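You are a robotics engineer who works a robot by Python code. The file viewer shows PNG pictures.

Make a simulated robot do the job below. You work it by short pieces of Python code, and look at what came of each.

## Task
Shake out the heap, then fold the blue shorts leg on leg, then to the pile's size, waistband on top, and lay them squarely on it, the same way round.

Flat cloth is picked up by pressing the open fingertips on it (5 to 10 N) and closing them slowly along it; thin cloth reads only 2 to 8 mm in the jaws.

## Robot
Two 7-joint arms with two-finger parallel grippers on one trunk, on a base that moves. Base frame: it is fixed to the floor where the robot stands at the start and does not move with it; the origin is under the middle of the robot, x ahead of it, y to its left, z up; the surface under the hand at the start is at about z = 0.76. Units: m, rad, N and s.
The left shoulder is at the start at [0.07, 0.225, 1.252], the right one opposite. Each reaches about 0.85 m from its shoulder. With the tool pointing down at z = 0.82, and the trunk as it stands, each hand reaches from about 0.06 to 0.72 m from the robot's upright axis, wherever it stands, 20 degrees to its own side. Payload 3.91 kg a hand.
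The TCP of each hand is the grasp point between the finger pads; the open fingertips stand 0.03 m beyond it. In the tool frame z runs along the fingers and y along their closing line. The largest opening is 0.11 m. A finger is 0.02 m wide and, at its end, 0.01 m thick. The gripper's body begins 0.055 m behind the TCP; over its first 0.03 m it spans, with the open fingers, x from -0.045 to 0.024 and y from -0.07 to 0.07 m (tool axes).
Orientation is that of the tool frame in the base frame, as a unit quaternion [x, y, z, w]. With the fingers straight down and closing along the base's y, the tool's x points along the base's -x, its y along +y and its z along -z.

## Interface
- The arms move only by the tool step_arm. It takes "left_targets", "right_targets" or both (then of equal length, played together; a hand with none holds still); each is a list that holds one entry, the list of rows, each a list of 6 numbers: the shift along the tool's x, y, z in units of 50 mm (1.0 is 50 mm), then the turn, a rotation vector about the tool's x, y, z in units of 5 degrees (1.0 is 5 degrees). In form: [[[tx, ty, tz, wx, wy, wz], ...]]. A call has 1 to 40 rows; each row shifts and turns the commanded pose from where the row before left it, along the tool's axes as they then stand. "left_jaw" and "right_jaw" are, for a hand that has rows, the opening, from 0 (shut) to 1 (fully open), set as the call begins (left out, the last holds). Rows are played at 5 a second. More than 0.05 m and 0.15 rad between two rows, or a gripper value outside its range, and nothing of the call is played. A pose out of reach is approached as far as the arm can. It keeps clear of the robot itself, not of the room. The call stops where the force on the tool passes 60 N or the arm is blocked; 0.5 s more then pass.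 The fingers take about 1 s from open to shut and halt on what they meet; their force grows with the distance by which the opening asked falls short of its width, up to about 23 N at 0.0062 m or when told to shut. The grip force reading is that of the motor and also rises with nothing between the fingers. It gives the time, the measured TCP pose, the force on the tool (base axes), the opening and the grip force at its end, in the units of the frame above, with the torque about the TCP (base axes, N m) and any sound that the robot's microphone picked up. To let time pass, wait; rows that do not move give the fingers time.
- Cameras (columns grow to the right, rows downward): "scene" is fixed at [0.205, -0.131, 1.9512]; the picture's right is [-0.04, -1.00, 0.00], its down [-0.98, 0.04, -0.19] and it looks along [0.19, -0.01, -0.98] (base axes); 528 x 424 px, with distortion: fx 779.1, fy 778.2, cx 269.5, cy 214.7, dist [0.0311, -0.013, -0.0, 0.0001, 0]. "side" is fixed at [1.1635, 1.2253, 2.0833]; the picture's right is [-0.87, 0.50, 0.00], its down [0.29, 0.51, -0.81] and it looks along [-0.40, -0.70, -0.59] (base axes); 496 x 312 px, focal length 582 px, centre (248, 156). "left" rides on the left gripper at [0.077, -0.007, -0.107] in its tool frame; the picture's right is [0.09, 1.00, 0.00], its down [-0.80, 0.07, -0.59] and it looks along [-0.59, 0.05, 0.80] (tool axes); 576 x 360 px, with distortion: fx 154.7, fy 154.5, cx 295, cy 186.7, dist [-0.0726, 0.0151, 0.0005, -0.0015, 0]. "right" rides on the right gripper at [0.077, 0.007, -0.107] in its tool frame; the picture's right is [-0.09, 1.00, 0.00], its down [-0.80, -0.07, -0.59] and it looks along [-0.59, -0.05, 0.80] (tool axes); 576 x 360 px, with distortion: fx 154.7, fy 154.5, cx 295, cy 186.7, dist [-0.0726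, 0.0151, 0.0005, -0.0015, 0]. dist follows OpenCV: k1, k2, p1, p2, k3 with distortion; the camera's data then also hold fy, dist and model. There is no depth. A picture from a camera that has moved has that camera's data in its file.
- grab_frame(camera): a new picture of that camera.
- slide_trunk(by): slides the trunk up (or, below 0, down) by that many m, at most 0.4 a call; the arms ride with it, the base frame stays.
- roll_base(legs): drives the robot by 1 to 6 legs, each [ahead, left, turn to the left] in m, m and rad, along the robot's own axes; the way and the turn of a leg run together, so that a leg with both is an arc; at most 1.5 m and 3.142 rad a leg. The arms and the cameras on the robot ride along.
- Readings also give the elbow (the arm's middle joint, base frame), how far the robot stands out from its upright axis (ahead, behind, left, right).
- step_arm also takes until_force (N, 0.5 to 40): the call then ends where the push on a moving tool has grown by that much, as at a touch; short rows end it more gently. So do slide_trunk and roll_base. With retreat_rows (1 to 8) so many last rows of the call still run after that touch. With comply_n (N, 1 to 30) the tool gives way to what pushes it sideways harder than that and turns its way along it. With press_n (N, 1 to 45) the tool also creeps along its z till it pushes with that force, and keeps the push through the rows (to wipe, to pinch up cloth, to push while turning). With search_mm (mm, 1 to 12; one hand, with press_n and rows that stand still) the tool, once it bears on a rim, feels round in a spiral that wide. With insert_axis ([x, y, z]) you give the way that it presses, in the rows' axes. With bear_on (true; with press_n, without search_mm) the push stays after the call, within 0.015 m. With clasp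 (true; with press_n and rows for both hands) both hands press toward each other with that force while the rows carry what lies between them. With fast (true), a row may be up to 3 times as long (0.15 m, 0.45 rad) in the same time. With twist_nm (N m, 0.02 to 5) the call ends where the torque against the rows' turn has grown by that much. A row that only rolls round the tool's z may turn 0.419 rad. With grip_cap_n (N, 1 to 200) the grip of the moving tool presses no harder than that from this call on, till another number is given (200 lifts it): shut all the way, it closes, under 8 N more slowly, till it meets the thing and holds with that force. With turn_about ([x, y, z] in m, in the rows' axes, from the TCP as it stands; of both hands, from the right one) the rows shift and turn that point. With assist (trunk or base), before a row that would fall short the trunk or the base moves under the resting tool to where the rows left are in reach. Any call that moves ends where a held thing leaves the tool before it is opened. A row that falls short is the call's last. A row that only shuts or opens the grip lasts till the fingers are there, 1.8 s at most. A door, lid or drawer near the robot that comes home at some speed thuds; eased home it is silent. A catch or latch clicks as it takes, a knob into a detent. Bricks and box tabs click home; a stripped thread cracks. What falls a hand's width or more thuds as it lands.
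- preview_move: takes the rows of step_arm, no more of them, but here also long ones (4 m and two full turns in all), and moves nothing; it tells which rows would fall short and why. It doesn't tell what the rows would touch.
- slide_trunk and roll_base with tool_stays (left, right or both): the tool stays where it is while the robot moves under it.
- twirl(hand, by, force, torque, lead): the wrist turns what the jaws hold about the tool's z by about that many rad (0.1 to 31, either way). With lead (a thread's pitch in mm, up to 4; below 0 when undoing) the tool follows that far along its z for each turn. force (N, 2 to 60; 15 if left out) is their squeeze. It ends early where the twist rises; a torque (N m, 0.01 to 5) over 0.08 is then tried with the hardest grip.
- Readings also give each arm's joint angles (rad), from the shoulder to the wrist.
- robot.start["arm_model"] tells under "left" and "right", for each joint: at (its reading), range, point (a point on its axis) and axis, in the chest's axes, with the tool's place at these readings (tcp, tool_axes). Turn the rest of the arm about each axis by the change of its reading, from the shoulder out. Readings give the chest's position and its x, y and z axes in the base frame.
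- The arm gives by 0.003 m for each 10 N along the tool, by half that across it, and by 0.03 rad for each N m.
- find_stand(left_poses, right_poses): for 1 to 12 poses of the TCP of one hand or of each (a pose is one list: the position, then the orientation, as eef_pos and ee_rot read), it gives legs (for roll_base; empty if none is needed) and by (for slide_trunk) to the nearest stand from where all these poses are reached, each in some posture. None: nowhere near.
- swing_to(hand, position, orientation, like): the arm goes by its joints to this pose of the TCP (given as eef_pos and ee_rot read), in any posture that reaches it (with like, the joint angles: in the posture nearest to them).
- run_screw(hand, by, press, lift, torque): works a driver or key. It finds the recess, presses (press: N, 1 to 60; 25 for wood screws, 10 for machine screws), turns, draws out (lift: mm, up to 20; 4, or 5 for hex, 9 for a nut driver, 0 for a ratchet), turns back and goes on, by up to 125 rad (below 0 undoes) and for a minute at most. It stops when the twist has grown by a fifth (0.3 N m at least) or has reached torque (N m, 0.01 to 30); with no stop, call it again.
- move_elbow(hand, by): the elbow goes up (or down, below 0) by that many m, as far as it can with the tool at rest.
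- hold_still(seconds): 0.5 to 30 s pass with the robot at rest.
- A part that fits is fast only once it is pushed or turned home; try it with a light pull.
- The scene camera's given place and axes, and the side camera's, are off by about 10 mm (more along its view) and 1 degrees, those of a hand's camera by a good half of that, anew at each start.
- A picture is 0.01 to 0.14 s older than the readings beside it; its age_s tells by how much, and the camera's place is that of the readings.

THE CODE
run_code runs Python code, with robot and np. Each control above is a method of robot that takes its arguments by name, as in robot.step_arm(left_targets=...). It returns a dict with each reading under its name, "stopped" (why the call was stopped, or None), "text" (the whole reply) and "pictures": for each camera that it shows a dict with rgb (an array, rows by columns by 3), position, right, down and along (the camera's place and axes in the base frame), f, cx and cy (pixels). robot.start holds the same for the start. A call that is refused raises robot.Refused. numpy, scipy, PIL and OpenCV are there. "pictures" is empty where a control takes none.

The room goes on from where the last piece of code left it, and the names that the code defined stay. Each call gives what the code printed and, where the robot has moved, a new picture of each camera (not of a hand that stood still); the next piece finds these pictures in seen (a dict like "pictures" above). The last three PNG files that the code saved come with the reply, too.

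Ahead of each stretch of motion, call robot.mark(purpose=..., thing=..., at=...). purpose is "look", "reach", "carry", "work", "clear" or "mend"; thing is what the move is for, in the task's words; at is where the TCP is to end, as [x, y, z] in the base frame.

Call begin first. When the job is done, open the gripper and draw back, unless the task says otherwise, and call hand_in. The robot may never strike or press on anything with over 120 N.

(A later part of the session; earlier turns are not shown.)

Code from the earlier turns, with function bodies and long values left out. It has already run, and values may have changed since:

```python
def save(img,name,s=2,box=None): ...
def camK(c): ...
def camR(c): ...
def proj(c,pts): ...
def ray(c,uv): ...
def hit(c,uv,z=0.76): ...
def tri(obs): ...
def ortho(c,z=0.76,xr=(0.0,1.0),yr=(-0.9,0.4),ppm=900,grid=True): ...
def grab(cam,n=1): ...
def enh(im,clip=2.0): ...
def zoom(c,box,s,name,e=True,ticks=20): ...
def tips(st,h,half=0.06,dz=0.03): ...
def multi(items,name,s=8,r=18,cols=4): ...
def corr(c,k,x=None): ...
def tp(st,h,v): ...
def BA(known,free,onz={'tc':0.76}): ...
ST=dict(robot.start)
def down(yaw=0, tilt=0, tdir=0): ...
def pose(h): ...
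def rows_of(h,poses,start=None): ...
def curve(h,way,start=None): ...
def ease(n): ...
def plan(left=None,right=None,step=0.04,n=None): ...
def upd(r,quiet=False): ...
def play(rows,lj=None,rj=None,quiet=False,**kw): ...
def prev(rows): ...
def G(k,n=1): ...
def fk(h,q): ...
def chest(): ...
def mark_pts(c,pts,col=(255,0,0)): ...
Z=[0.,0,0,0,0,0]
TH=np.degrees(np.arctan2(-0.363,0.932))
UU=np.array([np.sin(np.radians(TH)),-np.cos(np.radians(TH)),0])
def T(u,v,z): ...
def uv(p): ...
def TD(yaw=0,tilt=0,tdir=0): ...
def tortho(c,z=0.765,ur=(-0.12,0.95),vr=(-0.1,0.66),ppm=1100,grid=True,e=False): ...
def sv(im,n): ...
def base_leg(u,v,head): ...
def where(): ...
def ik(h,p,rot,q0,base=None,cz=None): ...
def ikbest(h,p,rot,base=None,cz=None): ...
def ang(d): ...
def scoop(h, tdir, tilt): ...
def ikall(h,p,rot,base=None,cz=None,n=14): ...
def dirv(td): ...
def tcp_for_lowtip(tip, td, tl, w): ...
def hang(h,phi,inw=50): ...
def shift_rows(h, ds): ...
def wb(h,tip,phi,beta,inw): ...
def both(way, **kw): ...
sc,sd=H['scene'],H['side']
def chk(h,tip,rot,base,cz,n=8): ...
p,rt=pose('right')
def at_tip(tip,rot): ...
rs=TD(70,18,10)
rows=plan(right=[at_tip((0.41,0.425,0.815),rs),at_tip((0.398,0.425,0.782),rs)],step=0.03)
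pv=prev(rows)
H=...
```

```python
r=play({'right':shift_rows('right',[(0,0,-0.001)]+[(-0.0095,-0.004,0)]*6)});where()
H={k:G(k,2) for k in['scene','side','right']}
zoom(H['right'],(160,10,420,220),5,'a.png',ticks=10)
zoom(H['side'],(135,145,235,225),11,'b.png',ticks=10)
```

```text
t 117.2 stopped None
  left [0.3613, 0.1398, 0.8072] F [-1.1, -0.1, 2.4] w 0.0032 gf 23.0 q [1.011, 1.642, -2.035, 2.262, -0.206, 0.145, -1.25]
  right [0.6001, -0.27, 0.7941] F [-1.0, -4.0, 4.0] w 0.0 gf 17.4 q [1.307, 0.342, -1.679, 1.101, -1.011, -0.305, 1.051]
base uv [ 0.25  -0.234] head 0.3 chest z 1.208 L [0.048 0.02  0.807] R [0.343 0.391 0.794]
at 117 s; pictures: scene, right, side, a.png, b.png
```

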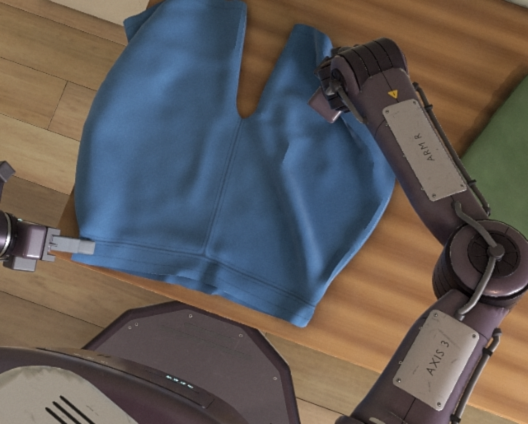

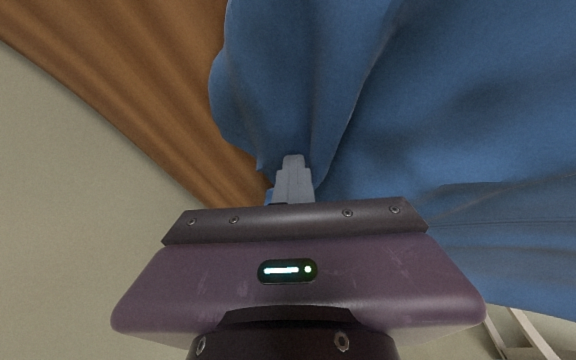

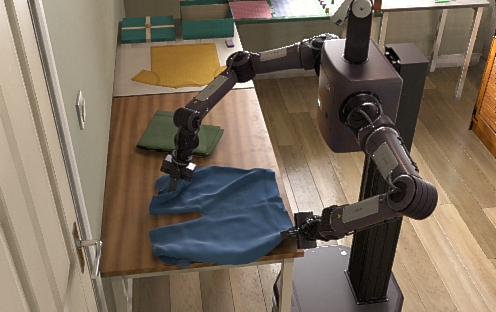

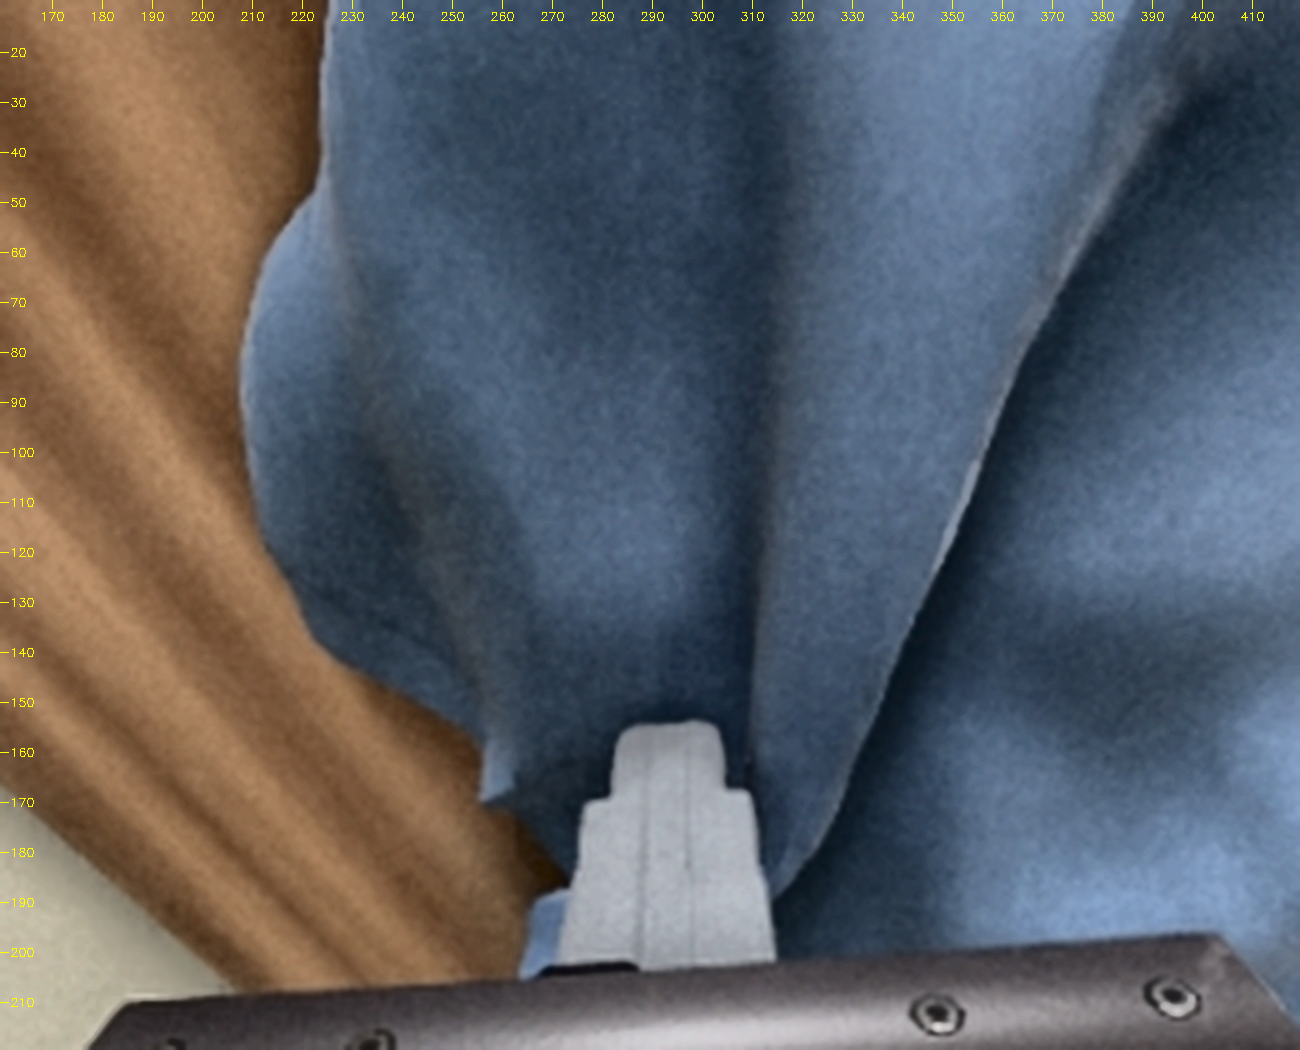

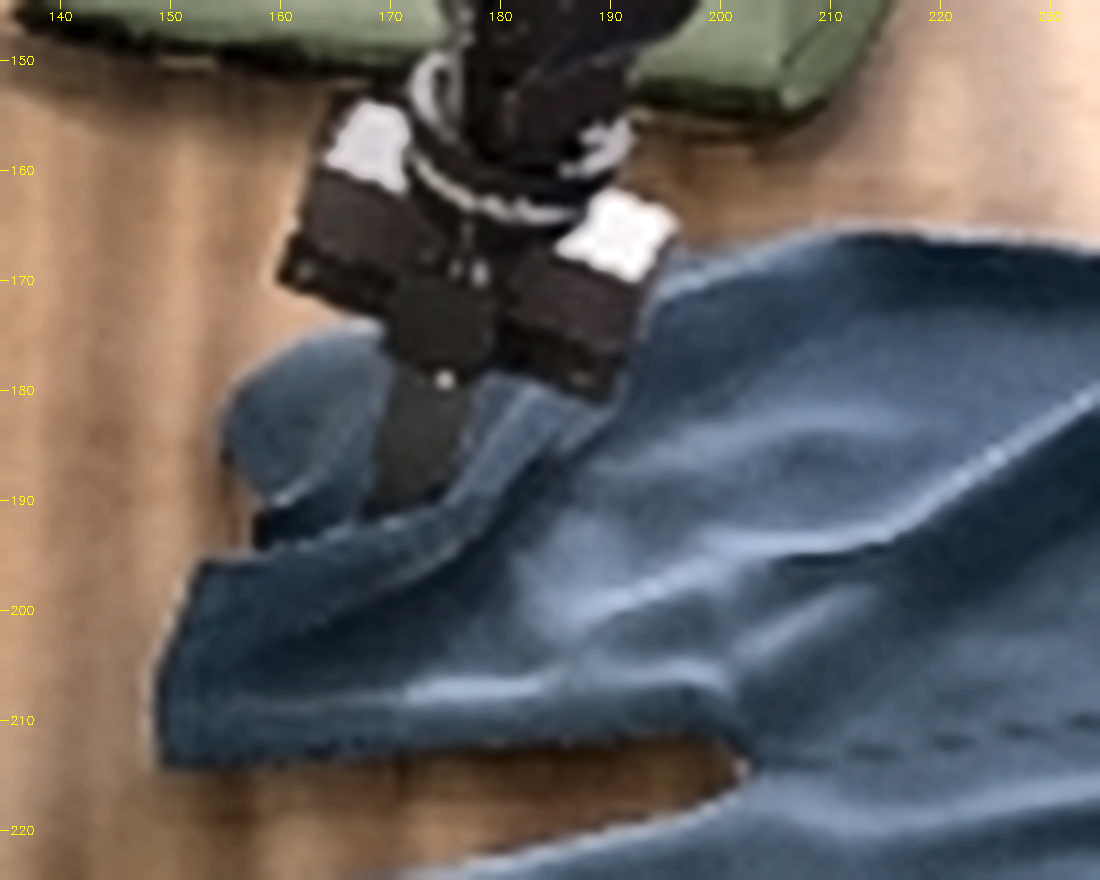

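```python
ri,sd=H['right'],H['side']
print(uv(ri['position']).round(3))
for px in[(222,137),(211,115),(208,85),(214,58),(224,45),(256,160)]:
    print(px,[uv(hit(ri,[px],z))[0].round(3).tolist() for z in(0.765,0.78,0.795)])
for px in[(155,186),(155,180),(160,176),(168,174)]:
    print('side',px,[uv(hit(sd,[px],z))[0].round(3).tolist() for z in(0.765,0.78,0.795)])
sv(tortho(ri,z=0.775,ur=(0.25,0.6),vr=(0.25,0.55),ppm=3000,e=True),'a.png')
sv(tortho(sd,z=0.775,ur=(0.25,0.6),vr=(0.25,0.55),ppm=3000,e=True),'b.png')
```

```text
[0.415 0.325 0.887]
(222, 137) [[0.393, 0.461, 0.765], [0.395, 0.444, 0.78], [0.398, 0.427, 0.795]]
(211, 115) [[0.415, 0.454, 0.765], [0.415, 0.438, 0.78], [0.415, 0.422, 0.795]]
(208, 85) [[0.434, 0.435, 0.765], [0.432, 0.421, 0.78], [0.43, 0.408, 0.795]]
(214, 58) [[0.445, 0.415, 0.765], [0.441, 0.404, 0.78], [0.437, 0.393, 0.795]]
(224, 45) [[0.446, 0.402, 0.765], [0.442, 0.392, 0.78], [0.439, 0.383, 0.795]]
(256, 160) [[0.356, 0.44, 0.765], [0.363, 0.426, 0.78], [0.37, 0.412, 0.795]]
side (155, 186) [[0.388, 0.452, 0.765], [0.369, 0.451, 0.78], [0.351, 0.45, 0.795]]
side (155, 180) [[0.422, 0.451, 0.765], [0.403, 0.45, 0.78], [0.384, 0.449, 0.795]]
side (160, 176) [[0.443, 0.432, 0.765], [0.424, 0.432, 0.78], [0.405, 0.431, 0.795]]
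side (168, 174) [[0.451, 0.403, 0.765], [0.431, 0.403, 0.78], [0.412, 0.402, 0.795]]
at 117 s; pictures: a.png, b.png
```

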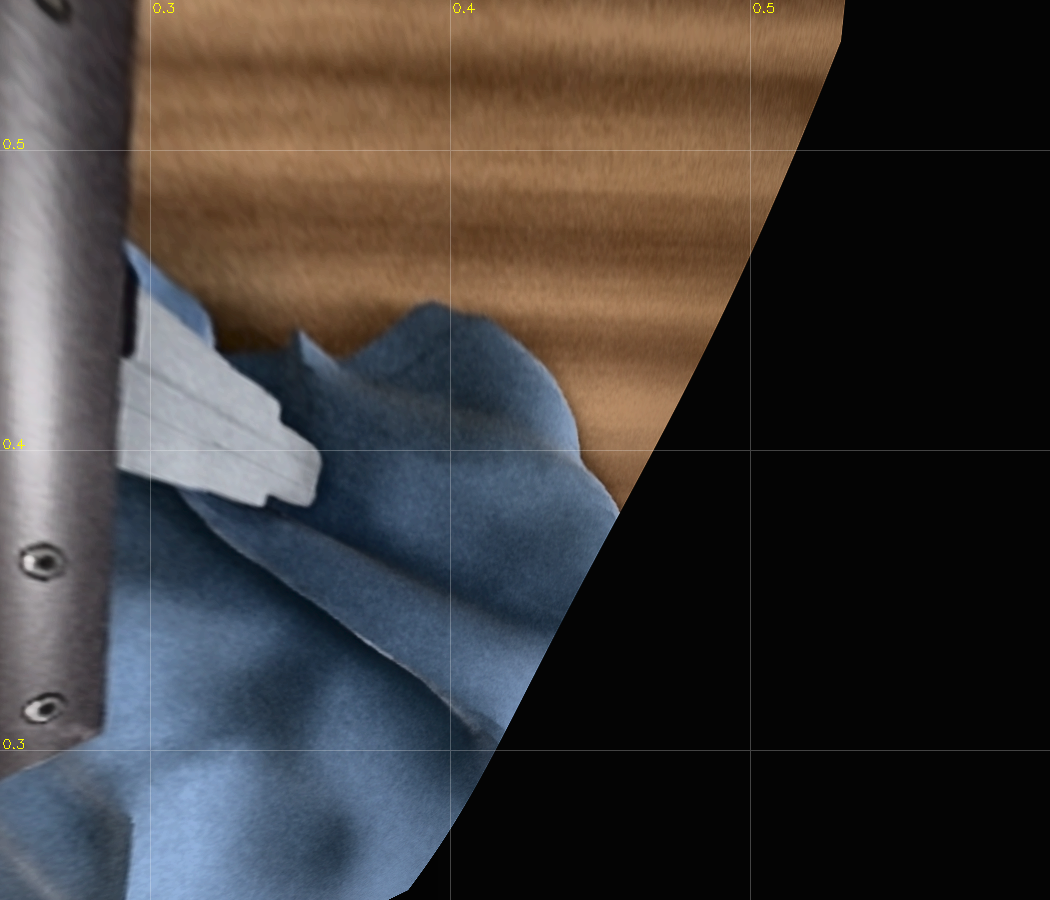

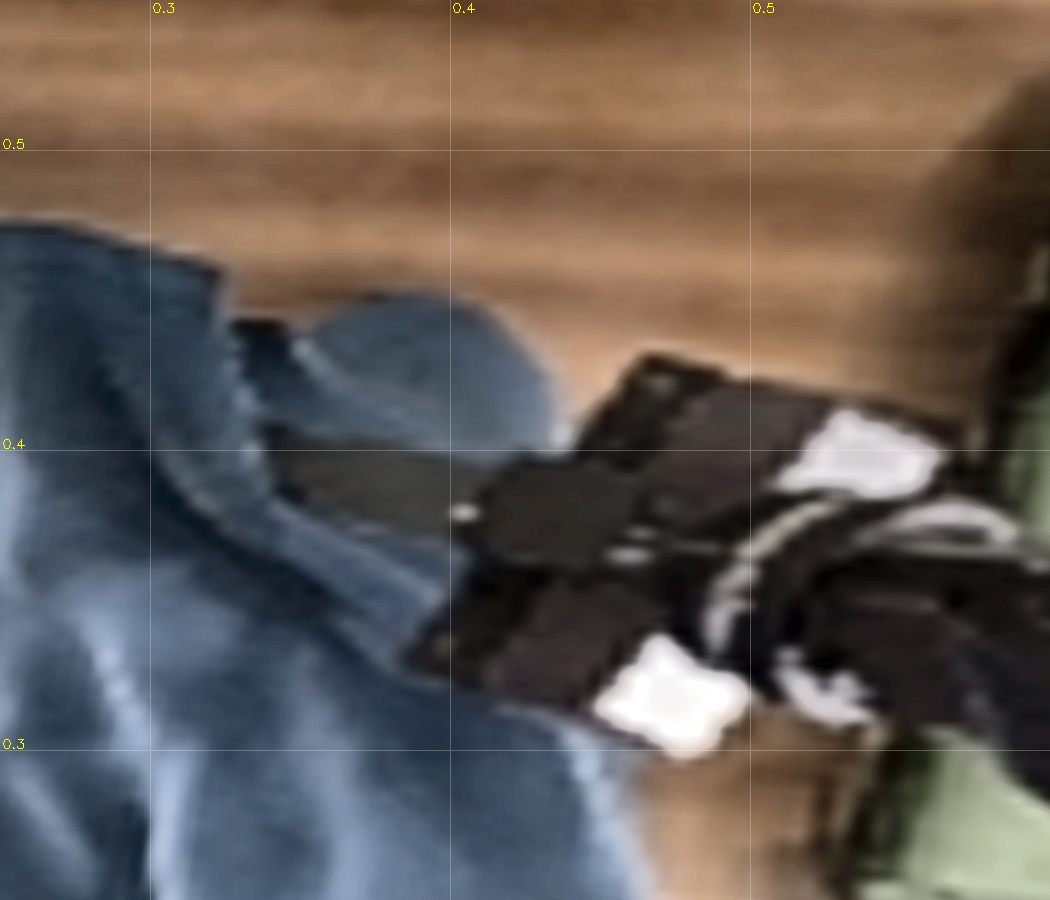

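```python
r=play({'right':shift_rows('right',[(0.0102,0.0040,0)]*7)});where()
p,rt=pose('right')
rows=plan(right=[(p+[0,0,0.03],rt),(T(0.47,0.36,0.90),TD(55,18,0))],step=0.04)
robot.mark(purpose='clear',thing='blue shorts (right hem corner)',at=T(0.47,0.36,0.90).tolist())
r=play(rows)
H={k:G(k,2) for k in['scene','side','right']}
zoom(H['right'],(160,30,420,220),5,'a.png',ticks=10)
zoom(H['side'],(135,145,235,225),11,'b.png',ticks=10)
sv(tortho(H['scene'],ur=(-0.15,0.7),vr=(-0.1,0.66),ppm=1400,e=True),'c.png')
```

```text
t 119.1 stopped None
  left [0.3613, 0.1396, 0.8072] F [-1.4, -0.5, 2.0] w 0.0032 gf 22.9 q [1.011, 1.642, -2.035, 2.262, -0.206, 0.145, -1.25]
  right [0.6012, -0.3448, 0.794] F [-0.9, 0.8, 2.5] w 0.0 gf 16.8 q [1.314, 0.429, -1.677, 1.009, -0.97, -0.206, 0.892]
base uv [ 0.25  -0.234] head 0.3 chest z 1.208 L [0.048 0.02  0.807] R [0.413 0.42  0.794]
t 120.7 stopped None
  left [0.3617, 0.1394, 0.8071] F [-0.6, -0.8, 1.8] w 0.0032 gf 23.2 q [1.009, 1.639, -2.037, 2.258, -0.202, 0.145, -1.25]
  right [0.5246, -0.3782, 0.8987] F [-1.3, -2.4, -1.6] w 0.0 gf 17.4 q [1.442, 0.77, -1.564, 1.515, -1.236, -0.305, 1.307]
at 121 s; pictures: scene, right, side, a.png, b.png, c.png
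```

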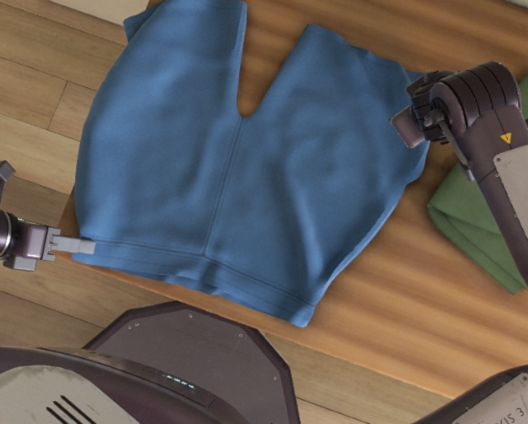

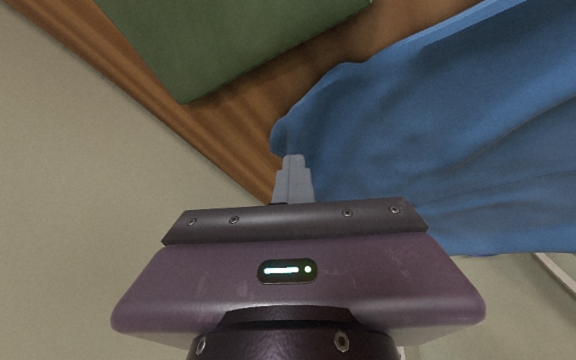

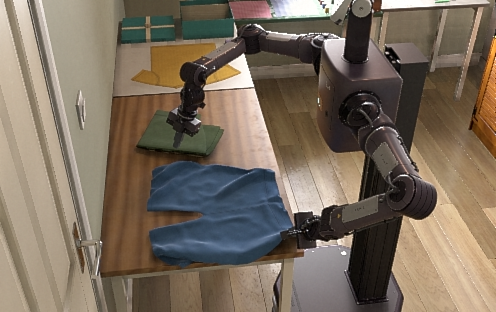

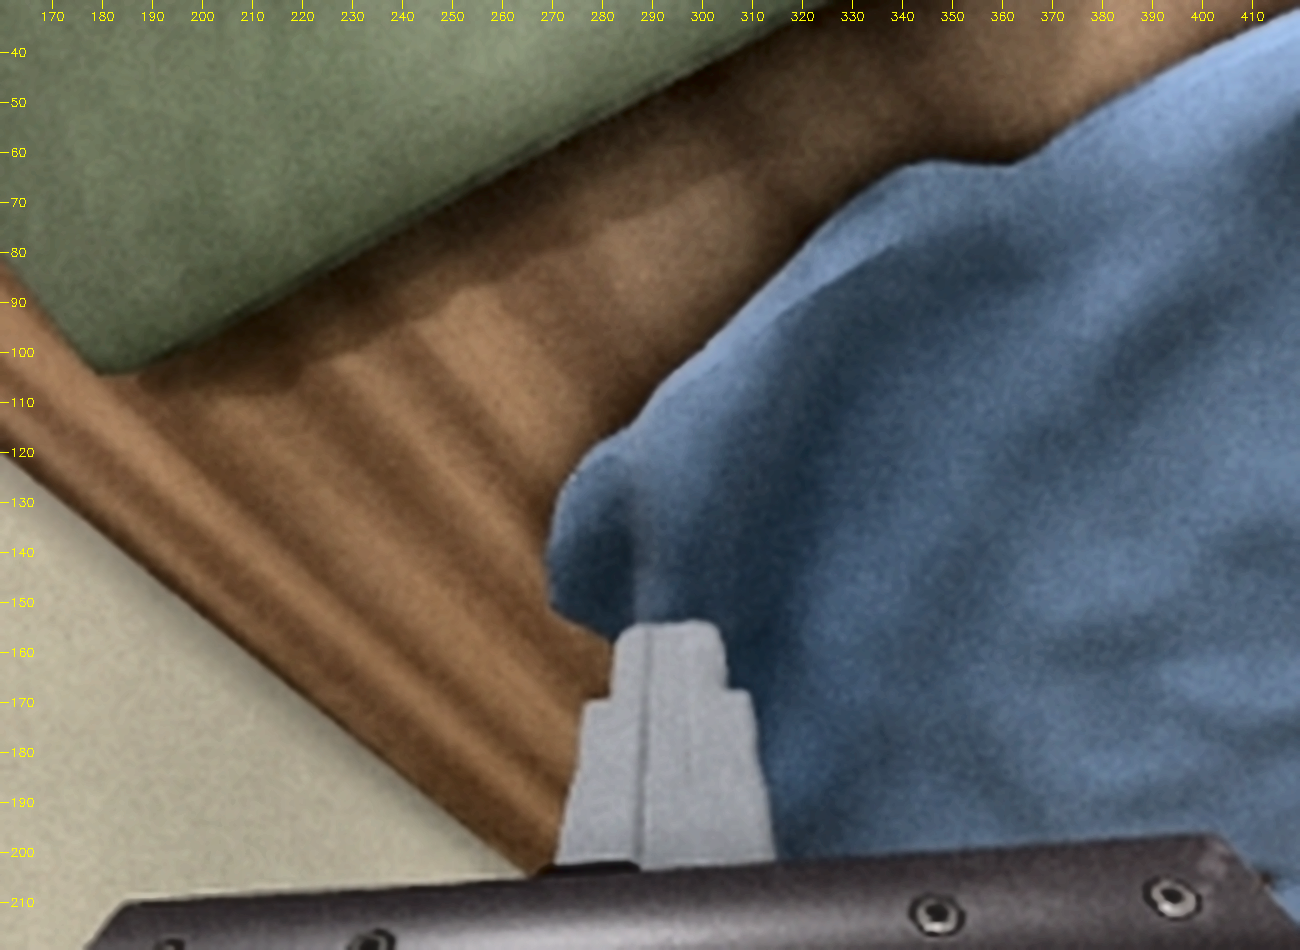

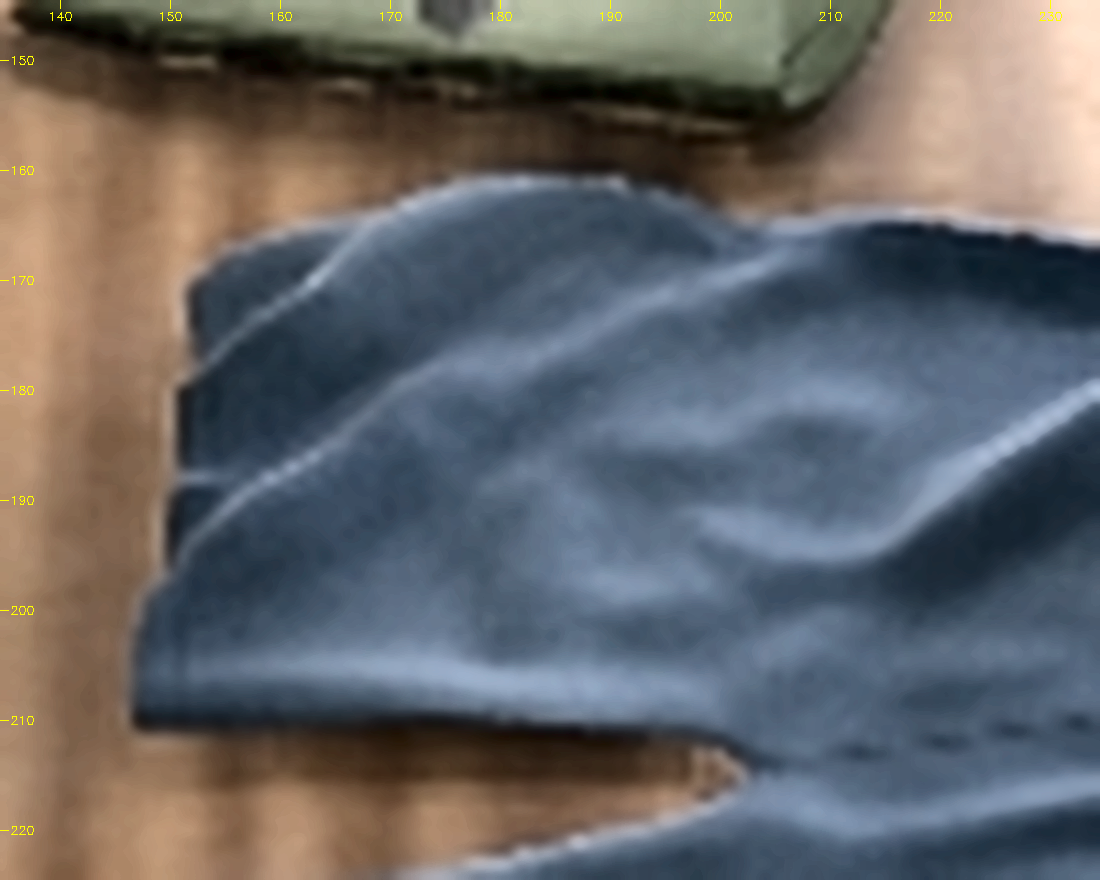

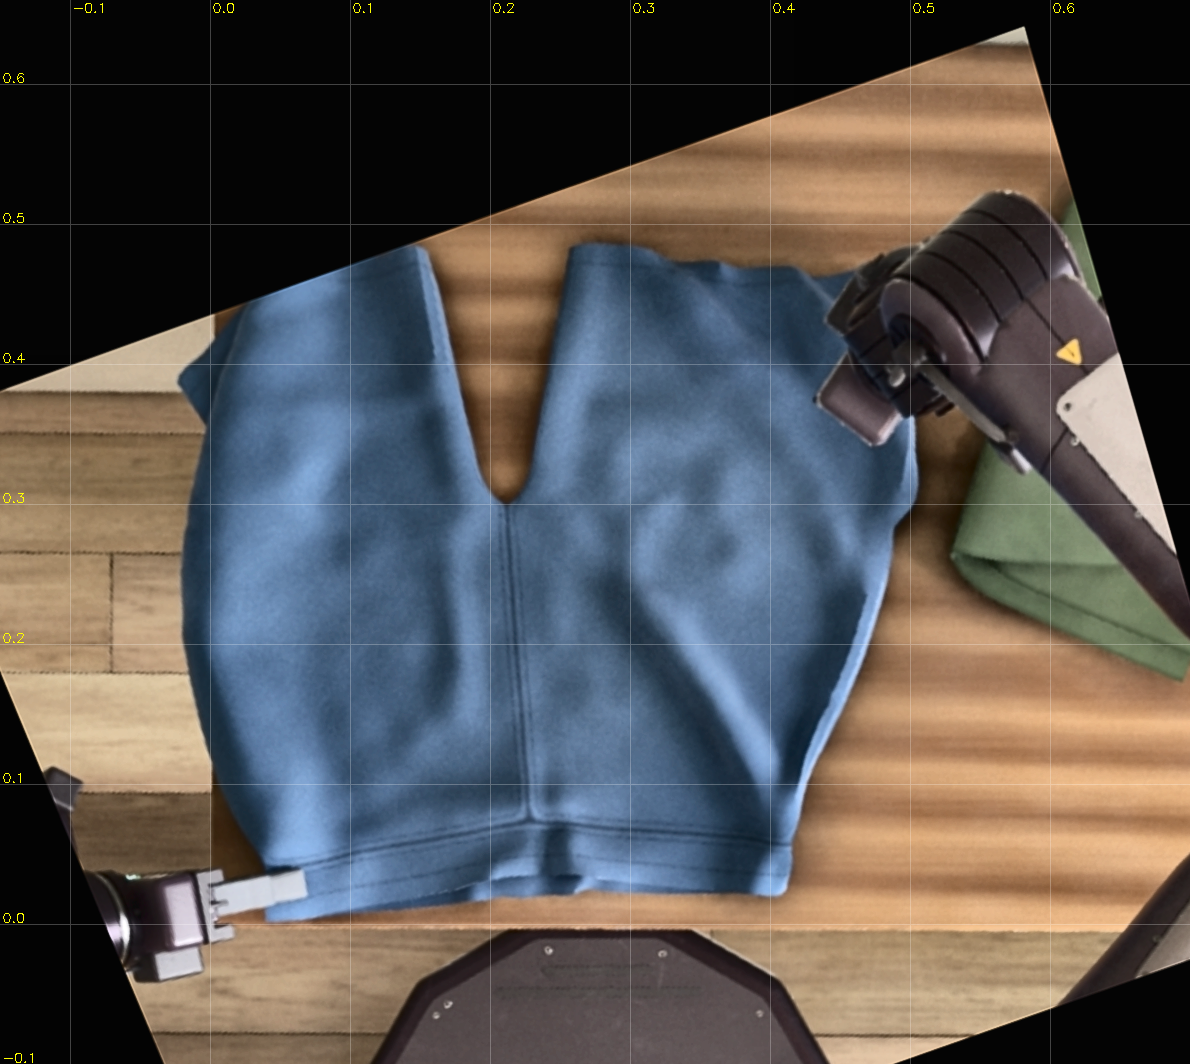

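```python
def ikfam(h,tip,rot,base,cz,seed):
    p=T(*tip)-rot.apply([0,0,0.03]);q,e,el=ik(h,p,rot,seed,base,cz)
    return 'e%.3f %s el %s'%(e,q.round(2).tolist(),uv(el).round(2).tolist())
up=[1.5,0.1,-2.2,1.0,-1.2,0.8,1.5];lowf=[0.7,0.1,-1.0,0.9,0.3,-1.6,0]
for b in((-0.03,-0.28,18),(-0.08,-0.27,18),(-0.05,-0.28,30),(-0.12,-0.25,10)):
  for cz in(1.21,):
    print(b,cz,'L',ikfam('left',(0.072,0.025,0.787),pose('left')[1],b,cz,ST['left_joint angles']))
    for td,tl in((-45,50),(-65,50),(-65,40)):
        print('  ',td,tl,'up',ikfam('right',(-0.005,0.385,0.77),TD(td+90,tl,td),b,cz,up),'| low',ikfam('right',(-0.005,0.385,0.77),TD(td+90,tl,td),b,cz,lowf))
```

```text
(-0.03, -0.28, 18) 1.21 L e0.000 [1.0, 0.32, -1.85, 1.89, -0.39, -0.41, -0.73] el [-0.41, -0.07, 1.05]
   -45 50 up e0.000 [1.4, -0.13, -2.48, 0.77, -1.3, -0.25, 2.21] el [0.02, 0.12, 1.15] | low e0.000 [0.75, 0.3, -1.2, 1.1, 0.36, -1.61, 0.04] el [0.16, 0.07, 1.0]
   -65 50 up e0.025 [1.2, -0.3, -2.53, 0.19, -1.42, -0.03, 2.15] el [-0.01, 0.07, 1.09] | low e0.000 [0.84, 0.05, -1.11, 0.68, 0.39, -1.7, 0.16] el [0.09, 0.08, 1.02]
   -65 40 up e0.009 [1.24, -0.27, -2.53, 0.17, -1.38, 0.14, 2.1] el [-0.01, 0.08, 1.1] | low e0.000 [0.78, 0.11, -0.92, 0.84, 0.37, -1.69, 0.08] el [0.11, 0.07, 1.01]
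(-0.08, -0.27, 18) 1.21 L e0.000 [0.94, 0.17, -1.83, 1.81, -0.41, -0.49, -0.71] el [-0.42, -0.05, 1.03]
   -45 50 up e0.000 [1.47, 0.04, -2.44, 1.04, -1.29, -0.36, 2.29] el [0.02, 0.15, 1.17] | low e0.000 [0.68, 0.46, -1.18, 1.28, 0.38, -1.62, 0.02] el [0.16, 0.08, 1.0]
   -65 50 up e0.004 [1.25, -0.2, -2.53, 0.36, -1.43, -0.03, 2.22] el [-0.04, 0.1, 1.1] | low e0.000 [0.76, 0.25, -1.12, 0.95, 0.43, -1.76, 0.13] el [0.1, 0.09, 1.0]
   -65 40 up e0.000 [1.41, -0.03, -2.4, 0.67, -1.36, -0.02, 2.28] el [-0.0, 0.14, 1.15] | low e0.000 [0.68, 0.28, -0.9, 1.07, 0.4, -1.73, 0.04] el [0.11, 0.07, 0.99]
(-0.05, -0.28, 30) 1.21 L e0.000 [0.97, 0.07, -1.83, 1.72, -0.51, -0.34, -0.77] el [-0.41, -0.12, 1.04]
   -45 50 up e0.000 [1.5, 0.26, -2.44, 1.17, -1.33, -0.37, 2.4] el [0.02, 0.18, 1.18] | low e0.000 [0.56, 0.63, -1.05, 1.38, 0.44, -1.67, 0.03] el [0.18, 0.1, 1.0]
   -65 50 up e0.003 [1.38, 0.06, -2.53, 0.7, -1.43, 0.0, 2.43] el [-0.03, 0.15, 1.14] | low e0.000 [0.67, 0.45, -1.01, 1.09, 0.49, -1.84, 0.12] el [0.12, 0.11, 1.0]
   -65 40 up e0.000 [1.47, 0.24, -2.36, 0.89, -1.37, -0.06, 2.41] el [0.01, 0.18, 1.17] | low e0.000 [0.57, 0.45, -0.77, 1.19, 0.47, -1.79, 0.03] el [0.13, 0.09, 0.99]
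(-0.12, -0.25, 10) 1.21 L e0.000 [0.88, 0.18, -1.83, 1.83, -0.33, -0.63, -0.7] el [-0.43, 0.0, 1.02]
   -45 50 up e0.000 [1.48, -0.02, -2.44, 1.07, -1.27, -0.41, 2.26] el [0.02, 0.15, 1.17] | low e0.000 [0.71, 0.41, -1.26, 1.3, 0.36, -1.58, 0.01] el [0.16, 0.06, 1.0]
   -65 50 up e0.000 [1.27, -0.27, -2.53, 0.41, -1.42, -0.08, 2.21] el [-0.05, 0.11, 1.11] | low e0.000 [0.77, 0.2, -1.2, 0.98, 0.41, -1.74, 0.12] el [0.09, 0.08, 1.0]
   -65 40 up e0.000 [1.43, -0.1, -2.39, 0.72, -1.34, -0.06, 2.26] el [-0.0, 0.14, 1.15] | low e0.000 [0.69, 0.23, -0.97, 1.09, 0.38, -1.71, 0.03] el [0.1, 0.06, 0.99]
at 121 s; pictures: none, as the robot has not moved
```

```python
def legs_to(stands):
    x,y,h=ST['robot x, y, heading'];out=[]
    for u,v,head in stands:
        P_=T(u,v,0)[:2];t=P_-[x,y];H_=np.radians(head+TH);dh=H_-h
        d=np.array([[np.cos(h),np.sin(h)],[-np.sin(h),np.cos(h)]])@t
        if abs(dh)>1e-3:
            A=np.array([[np.sin(dh),-(1-np.cos(dh))],[1-np.cos(dh),np.sin(dh)]])/dh;d=np.linalg.solve(A,d)
        out.append([float(d[0]),float(d[1]),float(dh)]);x,y,h=P_[0],P_[1],H_
    return out
legs=legs_to([(0.12,-0.282,7),(-0.08,-0.275,22)]);print(legs)
robot.mark(purpose='reach',thing='blue shorts (left hem corner)',at=T(-0.098,0.358,0.90).tolist())
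r=upd(robot.roll_base(legs=legs,tool_stays='left'));where()
print([l for l in r['text'].split('\n') if not l.startswith(('left_','right_','chest'))])
H={k:G(k,2) for k in['scene','side','right']}
sv(tortho(H['scene'],ur=(-0.15,0.7),vr=(-0.1,0.66),ppm=1400,e=True),'c.png')
```

```text
[[-0.039825827080759366, 0.133308446636717, 0.1177640801446041], [0.057015719678234045, 0.19242592514649653, 0.2617993877991494]]
t 128.4 stopped None
  left [0.3599, 0.1381, 0.807] F [0.0, -0.7, 0.7] w 0.0032 gf 22.9 q [0.958, 0.129, -1.834, 1.785, -0.435, -0.452, -0.724]
  right [0.7273, 0.1414, 0.8977] F [-0.4, -3.7, -1.4] w 0.0 gf 16.9 q [1.443, 0.773, -1.562, 1.518, -1.239, -0.305, 1.311]
base uv [-0.079 -0.272] head 21.4 chest z 1.208 L [0.05  0.019 0.807] R [-0.086  0.361  0.898]
['time_s: 128.4', 'trunk travel left (down, up): [-0.703, 0.237]', 'robot x, y, heading: [0.1356, 0.364, 0.002]', 'stands out: [0.63, 0.26, 0.3, 0.49]']
at 129 s; pictures: scene, right, side, c.png
```

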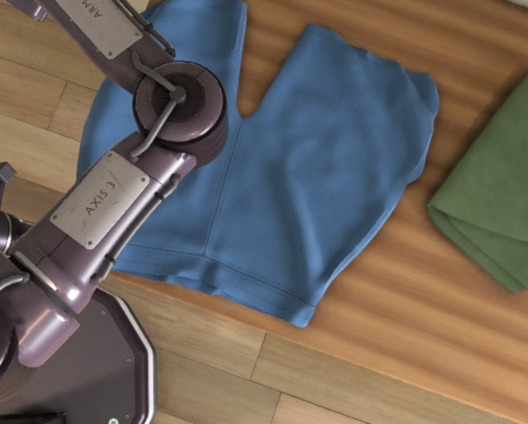

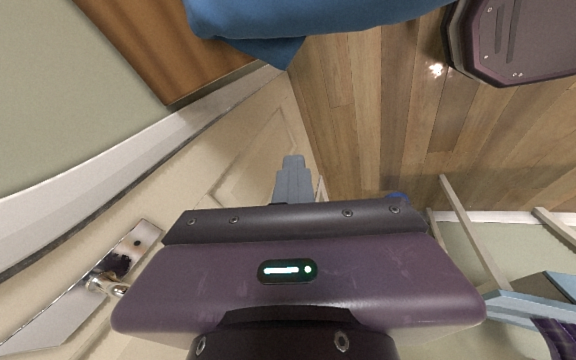

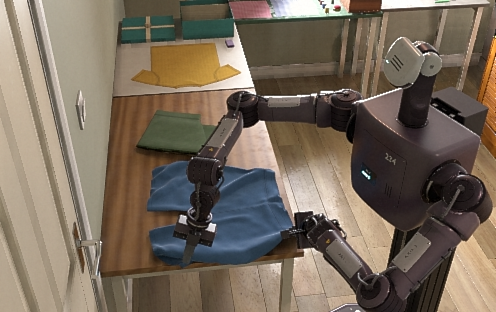

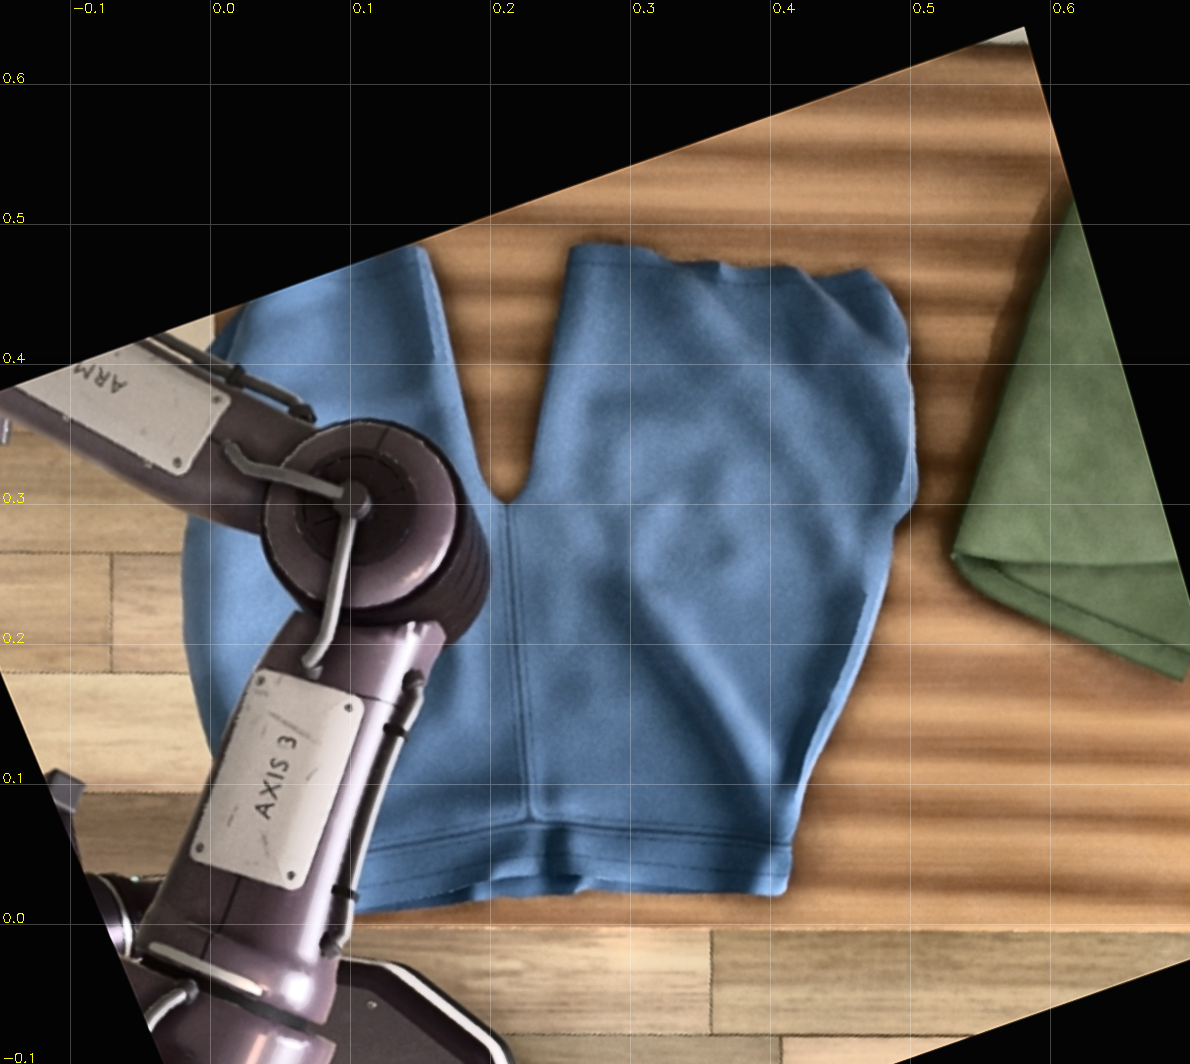

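```python
ri=H['right'];zoom(ri,(170,0,370,100),6,'a.png',ticks=10)
print(proj(ri,[T(-0.021,0.384,0.773),T(0,0.41,0.76),T(0,0.5,0.76),T(0,0.626,0.76)]).round(1))
tdH,tlH=-58,48;rotH=TD(tdH+90,tlH,tdH);d=dirv(tdH)
tipH=np.array([-0.006,0.388,0.765])
pre=tcp_for_lowtip(tipH-np.r_[0.035*d,0],tdH,tlH,0.022)
rows=plan(right=[(pre+[0,0,0.03]-0.01*UU,rotH),(pre,rotH)]);pv=prev(rows)
pv=prev(plan(right=[(pre+[0,0,0.03]-0.01*UU,rotH),(pre,rotH),(tcp_for_lowtip(tipH,tdH,tlH,0.022),rotH)]))
```

```text
[[281.8  70.9]
 [260.5  57.7]
 [211.8  82.1]
 [166.8 106.3]]
every row is in reach
every row is in reach
at 129 s; pictures: scene, side, a.png
```

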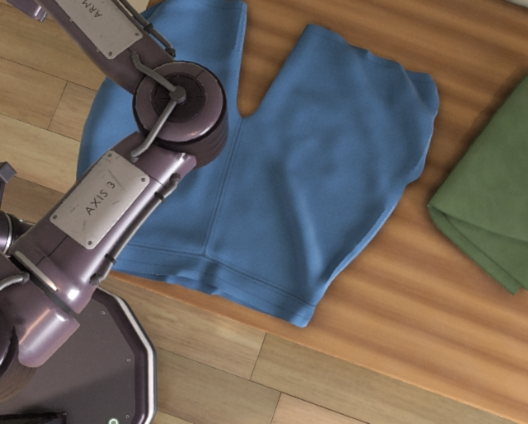

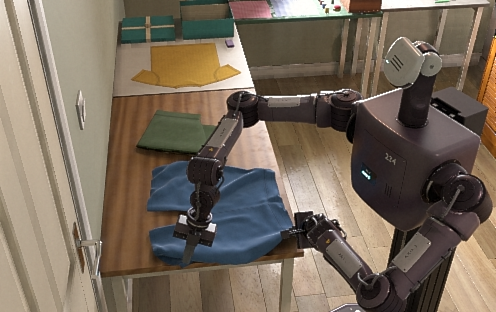

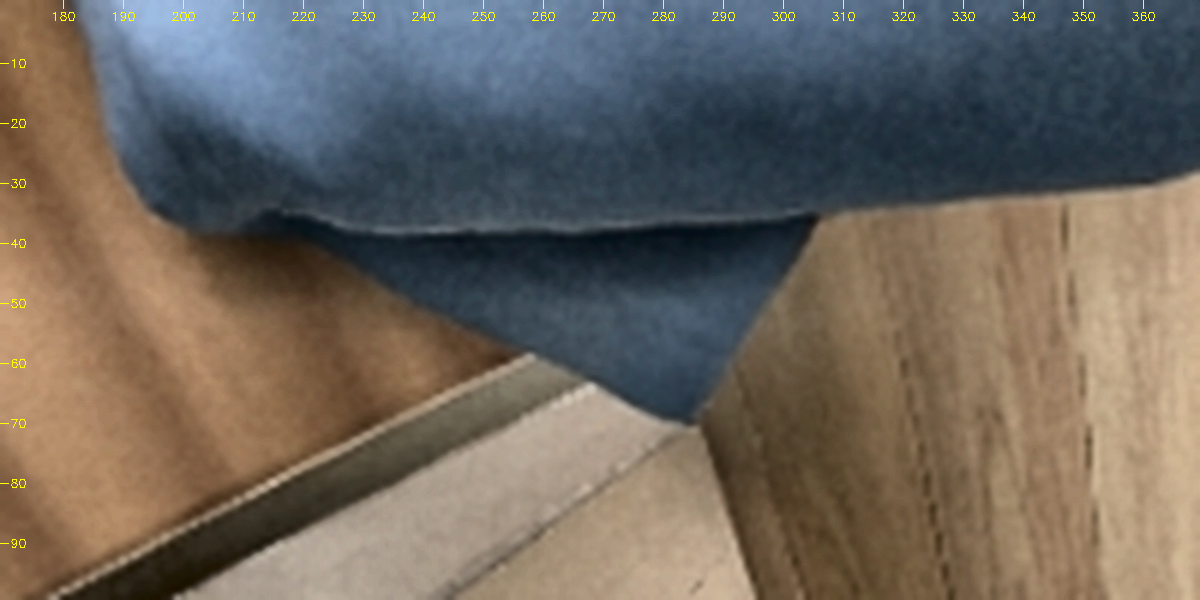

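```python
def axes(td,tl):
    d=np.r_[dirv(td),0];s,c=np.sin(np.radians(tl)),np.cos(np.radians(tl))
    return d*s+[0,0,-c],d*c+[0,0,s]
za,na=axes(tdH,tlH)
tipH=np.array([-0.006,0.389,0.761])
pre=tcp_for_lowtip(tipH-0.022*za-0.009*na,tdH,tlH,0.02)
rows=plan(right=[(tcp_for_lowtip(tipH-0.06*za-0.012*na,tdH,tlH,0.02),rotH),(pre,rotH)]);pv=prev(rows)
if 'every row' in pv['text']:
    robot.mark(purpose='reach',thing='blue shorts (left hem corner)',at=tcp_for_lowtip(tipH,tdH,tlH,0.02).tolist())
    r=play(rows,rj=0.18);where()
    H={k:G(k,2) for k in['side','right']}
    zoom(H['right'],(200,80,400,220),6,'a.png',ticks=10)
    zoom(H['side'],(140,225,230,290),13,'b.png',ticks=10)
```

```text
every row is in reach
t 131.2 stopped None
  left [0.3599, 0.1387, 0.8073] F [-0.8, -1.4, 1.5] w 0.0032 gf 23.1 q [0.958, 0.129, -1.834, 1.785, -0.435, -0.454, -0.726]
  right [0.7174, 0.0944, 0.7968] F [-1.2, -0.3, -0.1] w 0.02 gf 0.0 q [1.456, 0.0, -2.445, 0.848, -1.405, -0.141, 2.382]
base uv [-0.079 -0.271] head 21.4 chest z 1.2082 L [0.05  0.019 0.807] R [-0.039  0.368  0.797]
at 131 s; pictures: scene, right, side, a.png, b.png
```

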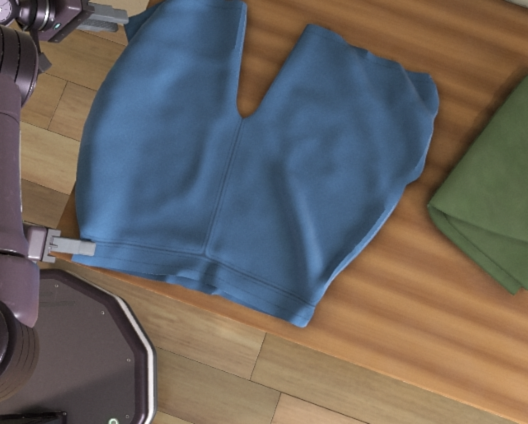

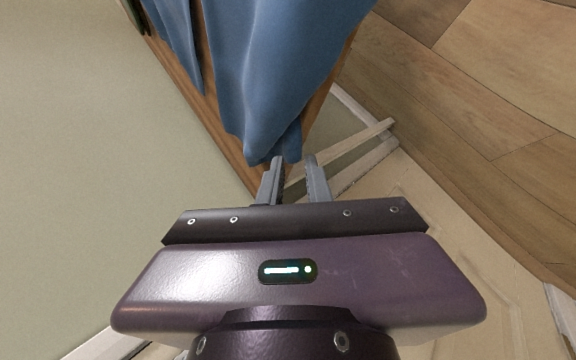

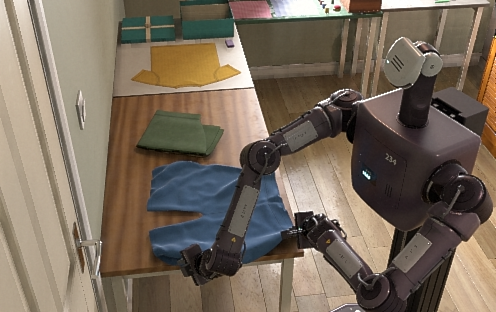

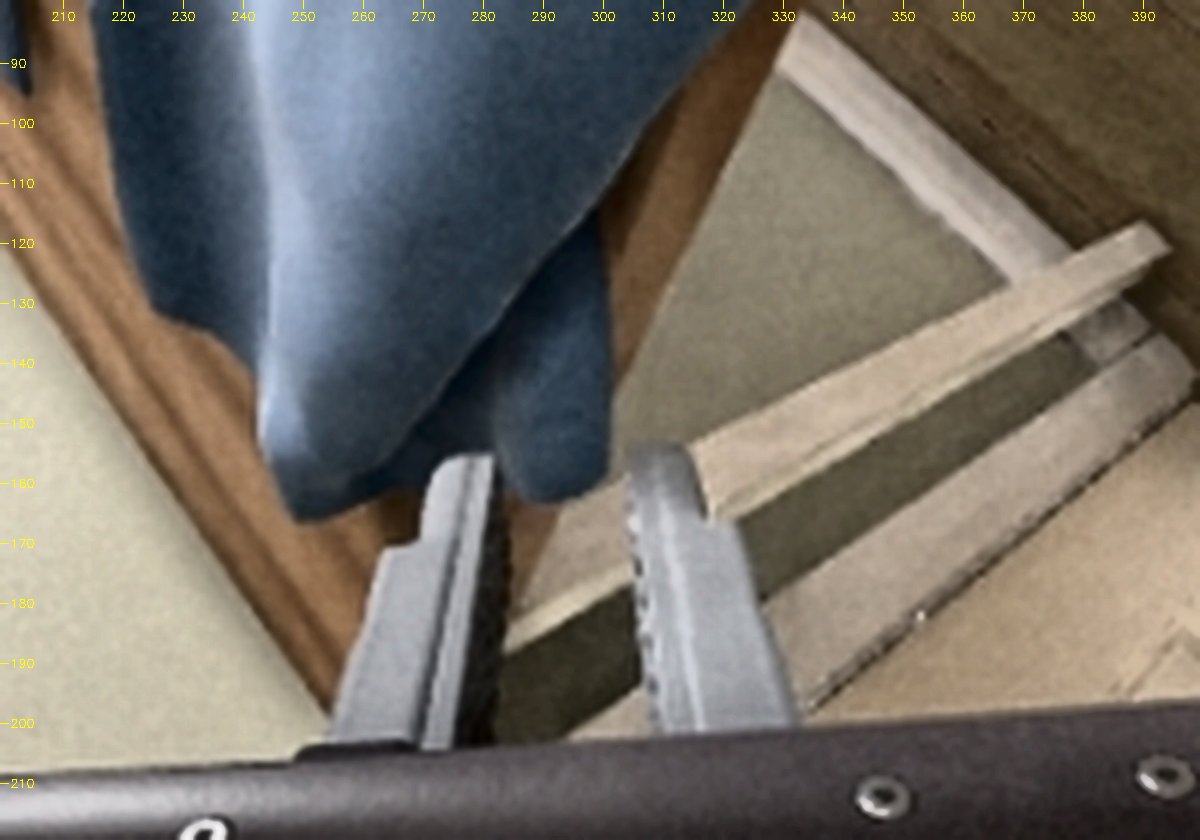

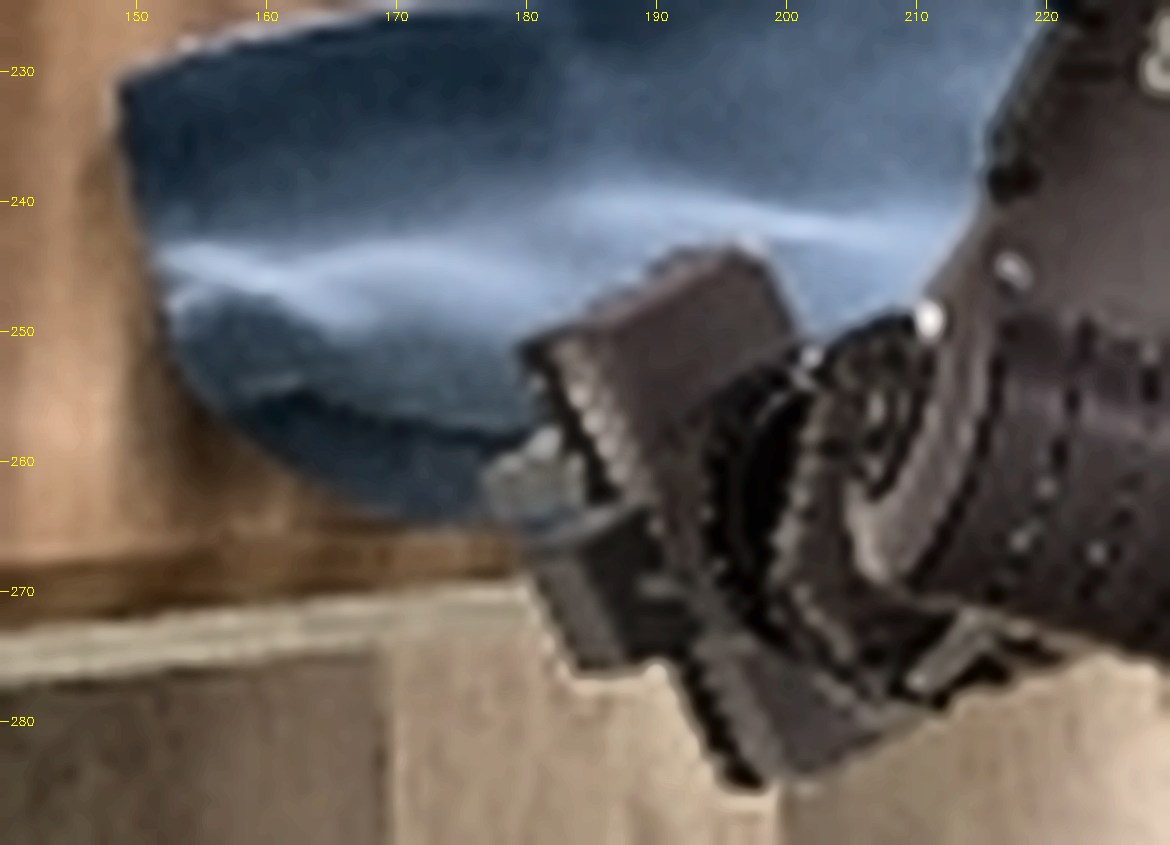

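```python
rows=plan(right=[(tcp_for_lowtip(tipH-0.006*za-0.008*na,tdH,tlH,0.02),rotH),(tcp_for_lowtip(tipH+[0,0,0.001],tdH,tlH,0.02),rotH)],n=5)
r=play(rows,until_force=6);where()
H={k:G(k,2) for k in['scene','right']}
zoom(H['right'],(200,80,400,220),6,'a.png',ticks=10)
zoom(H['scene'],(80,0,180,70),10,'b.png',ticks=10)
```

```text
t 133.5 stopped None
  left [0.36, 0.1388, 0.8072] F [-0.9, -1.5, 1.4] w 0.0032 gf 22.6 q [0.958, 0.129, -1.834, 1.785, -0.435, -0.454, -0.724]
  right [0.722, 0.0735, 0.7895] F [-0.8, -0.9, 0.9] w 0.02 gf 0.1 q [1.415, 0.052, -2.379, 0.803, -1.401, -0.227, 2.314]
base uv [-0.079 -0.271] head 21.4 chest z 1.2077 L [0.05  0.019 0.807] R [-0.021  0.38   0.79 ]
at 134 s; pictures: scene, right, side, a.png, b.png
```

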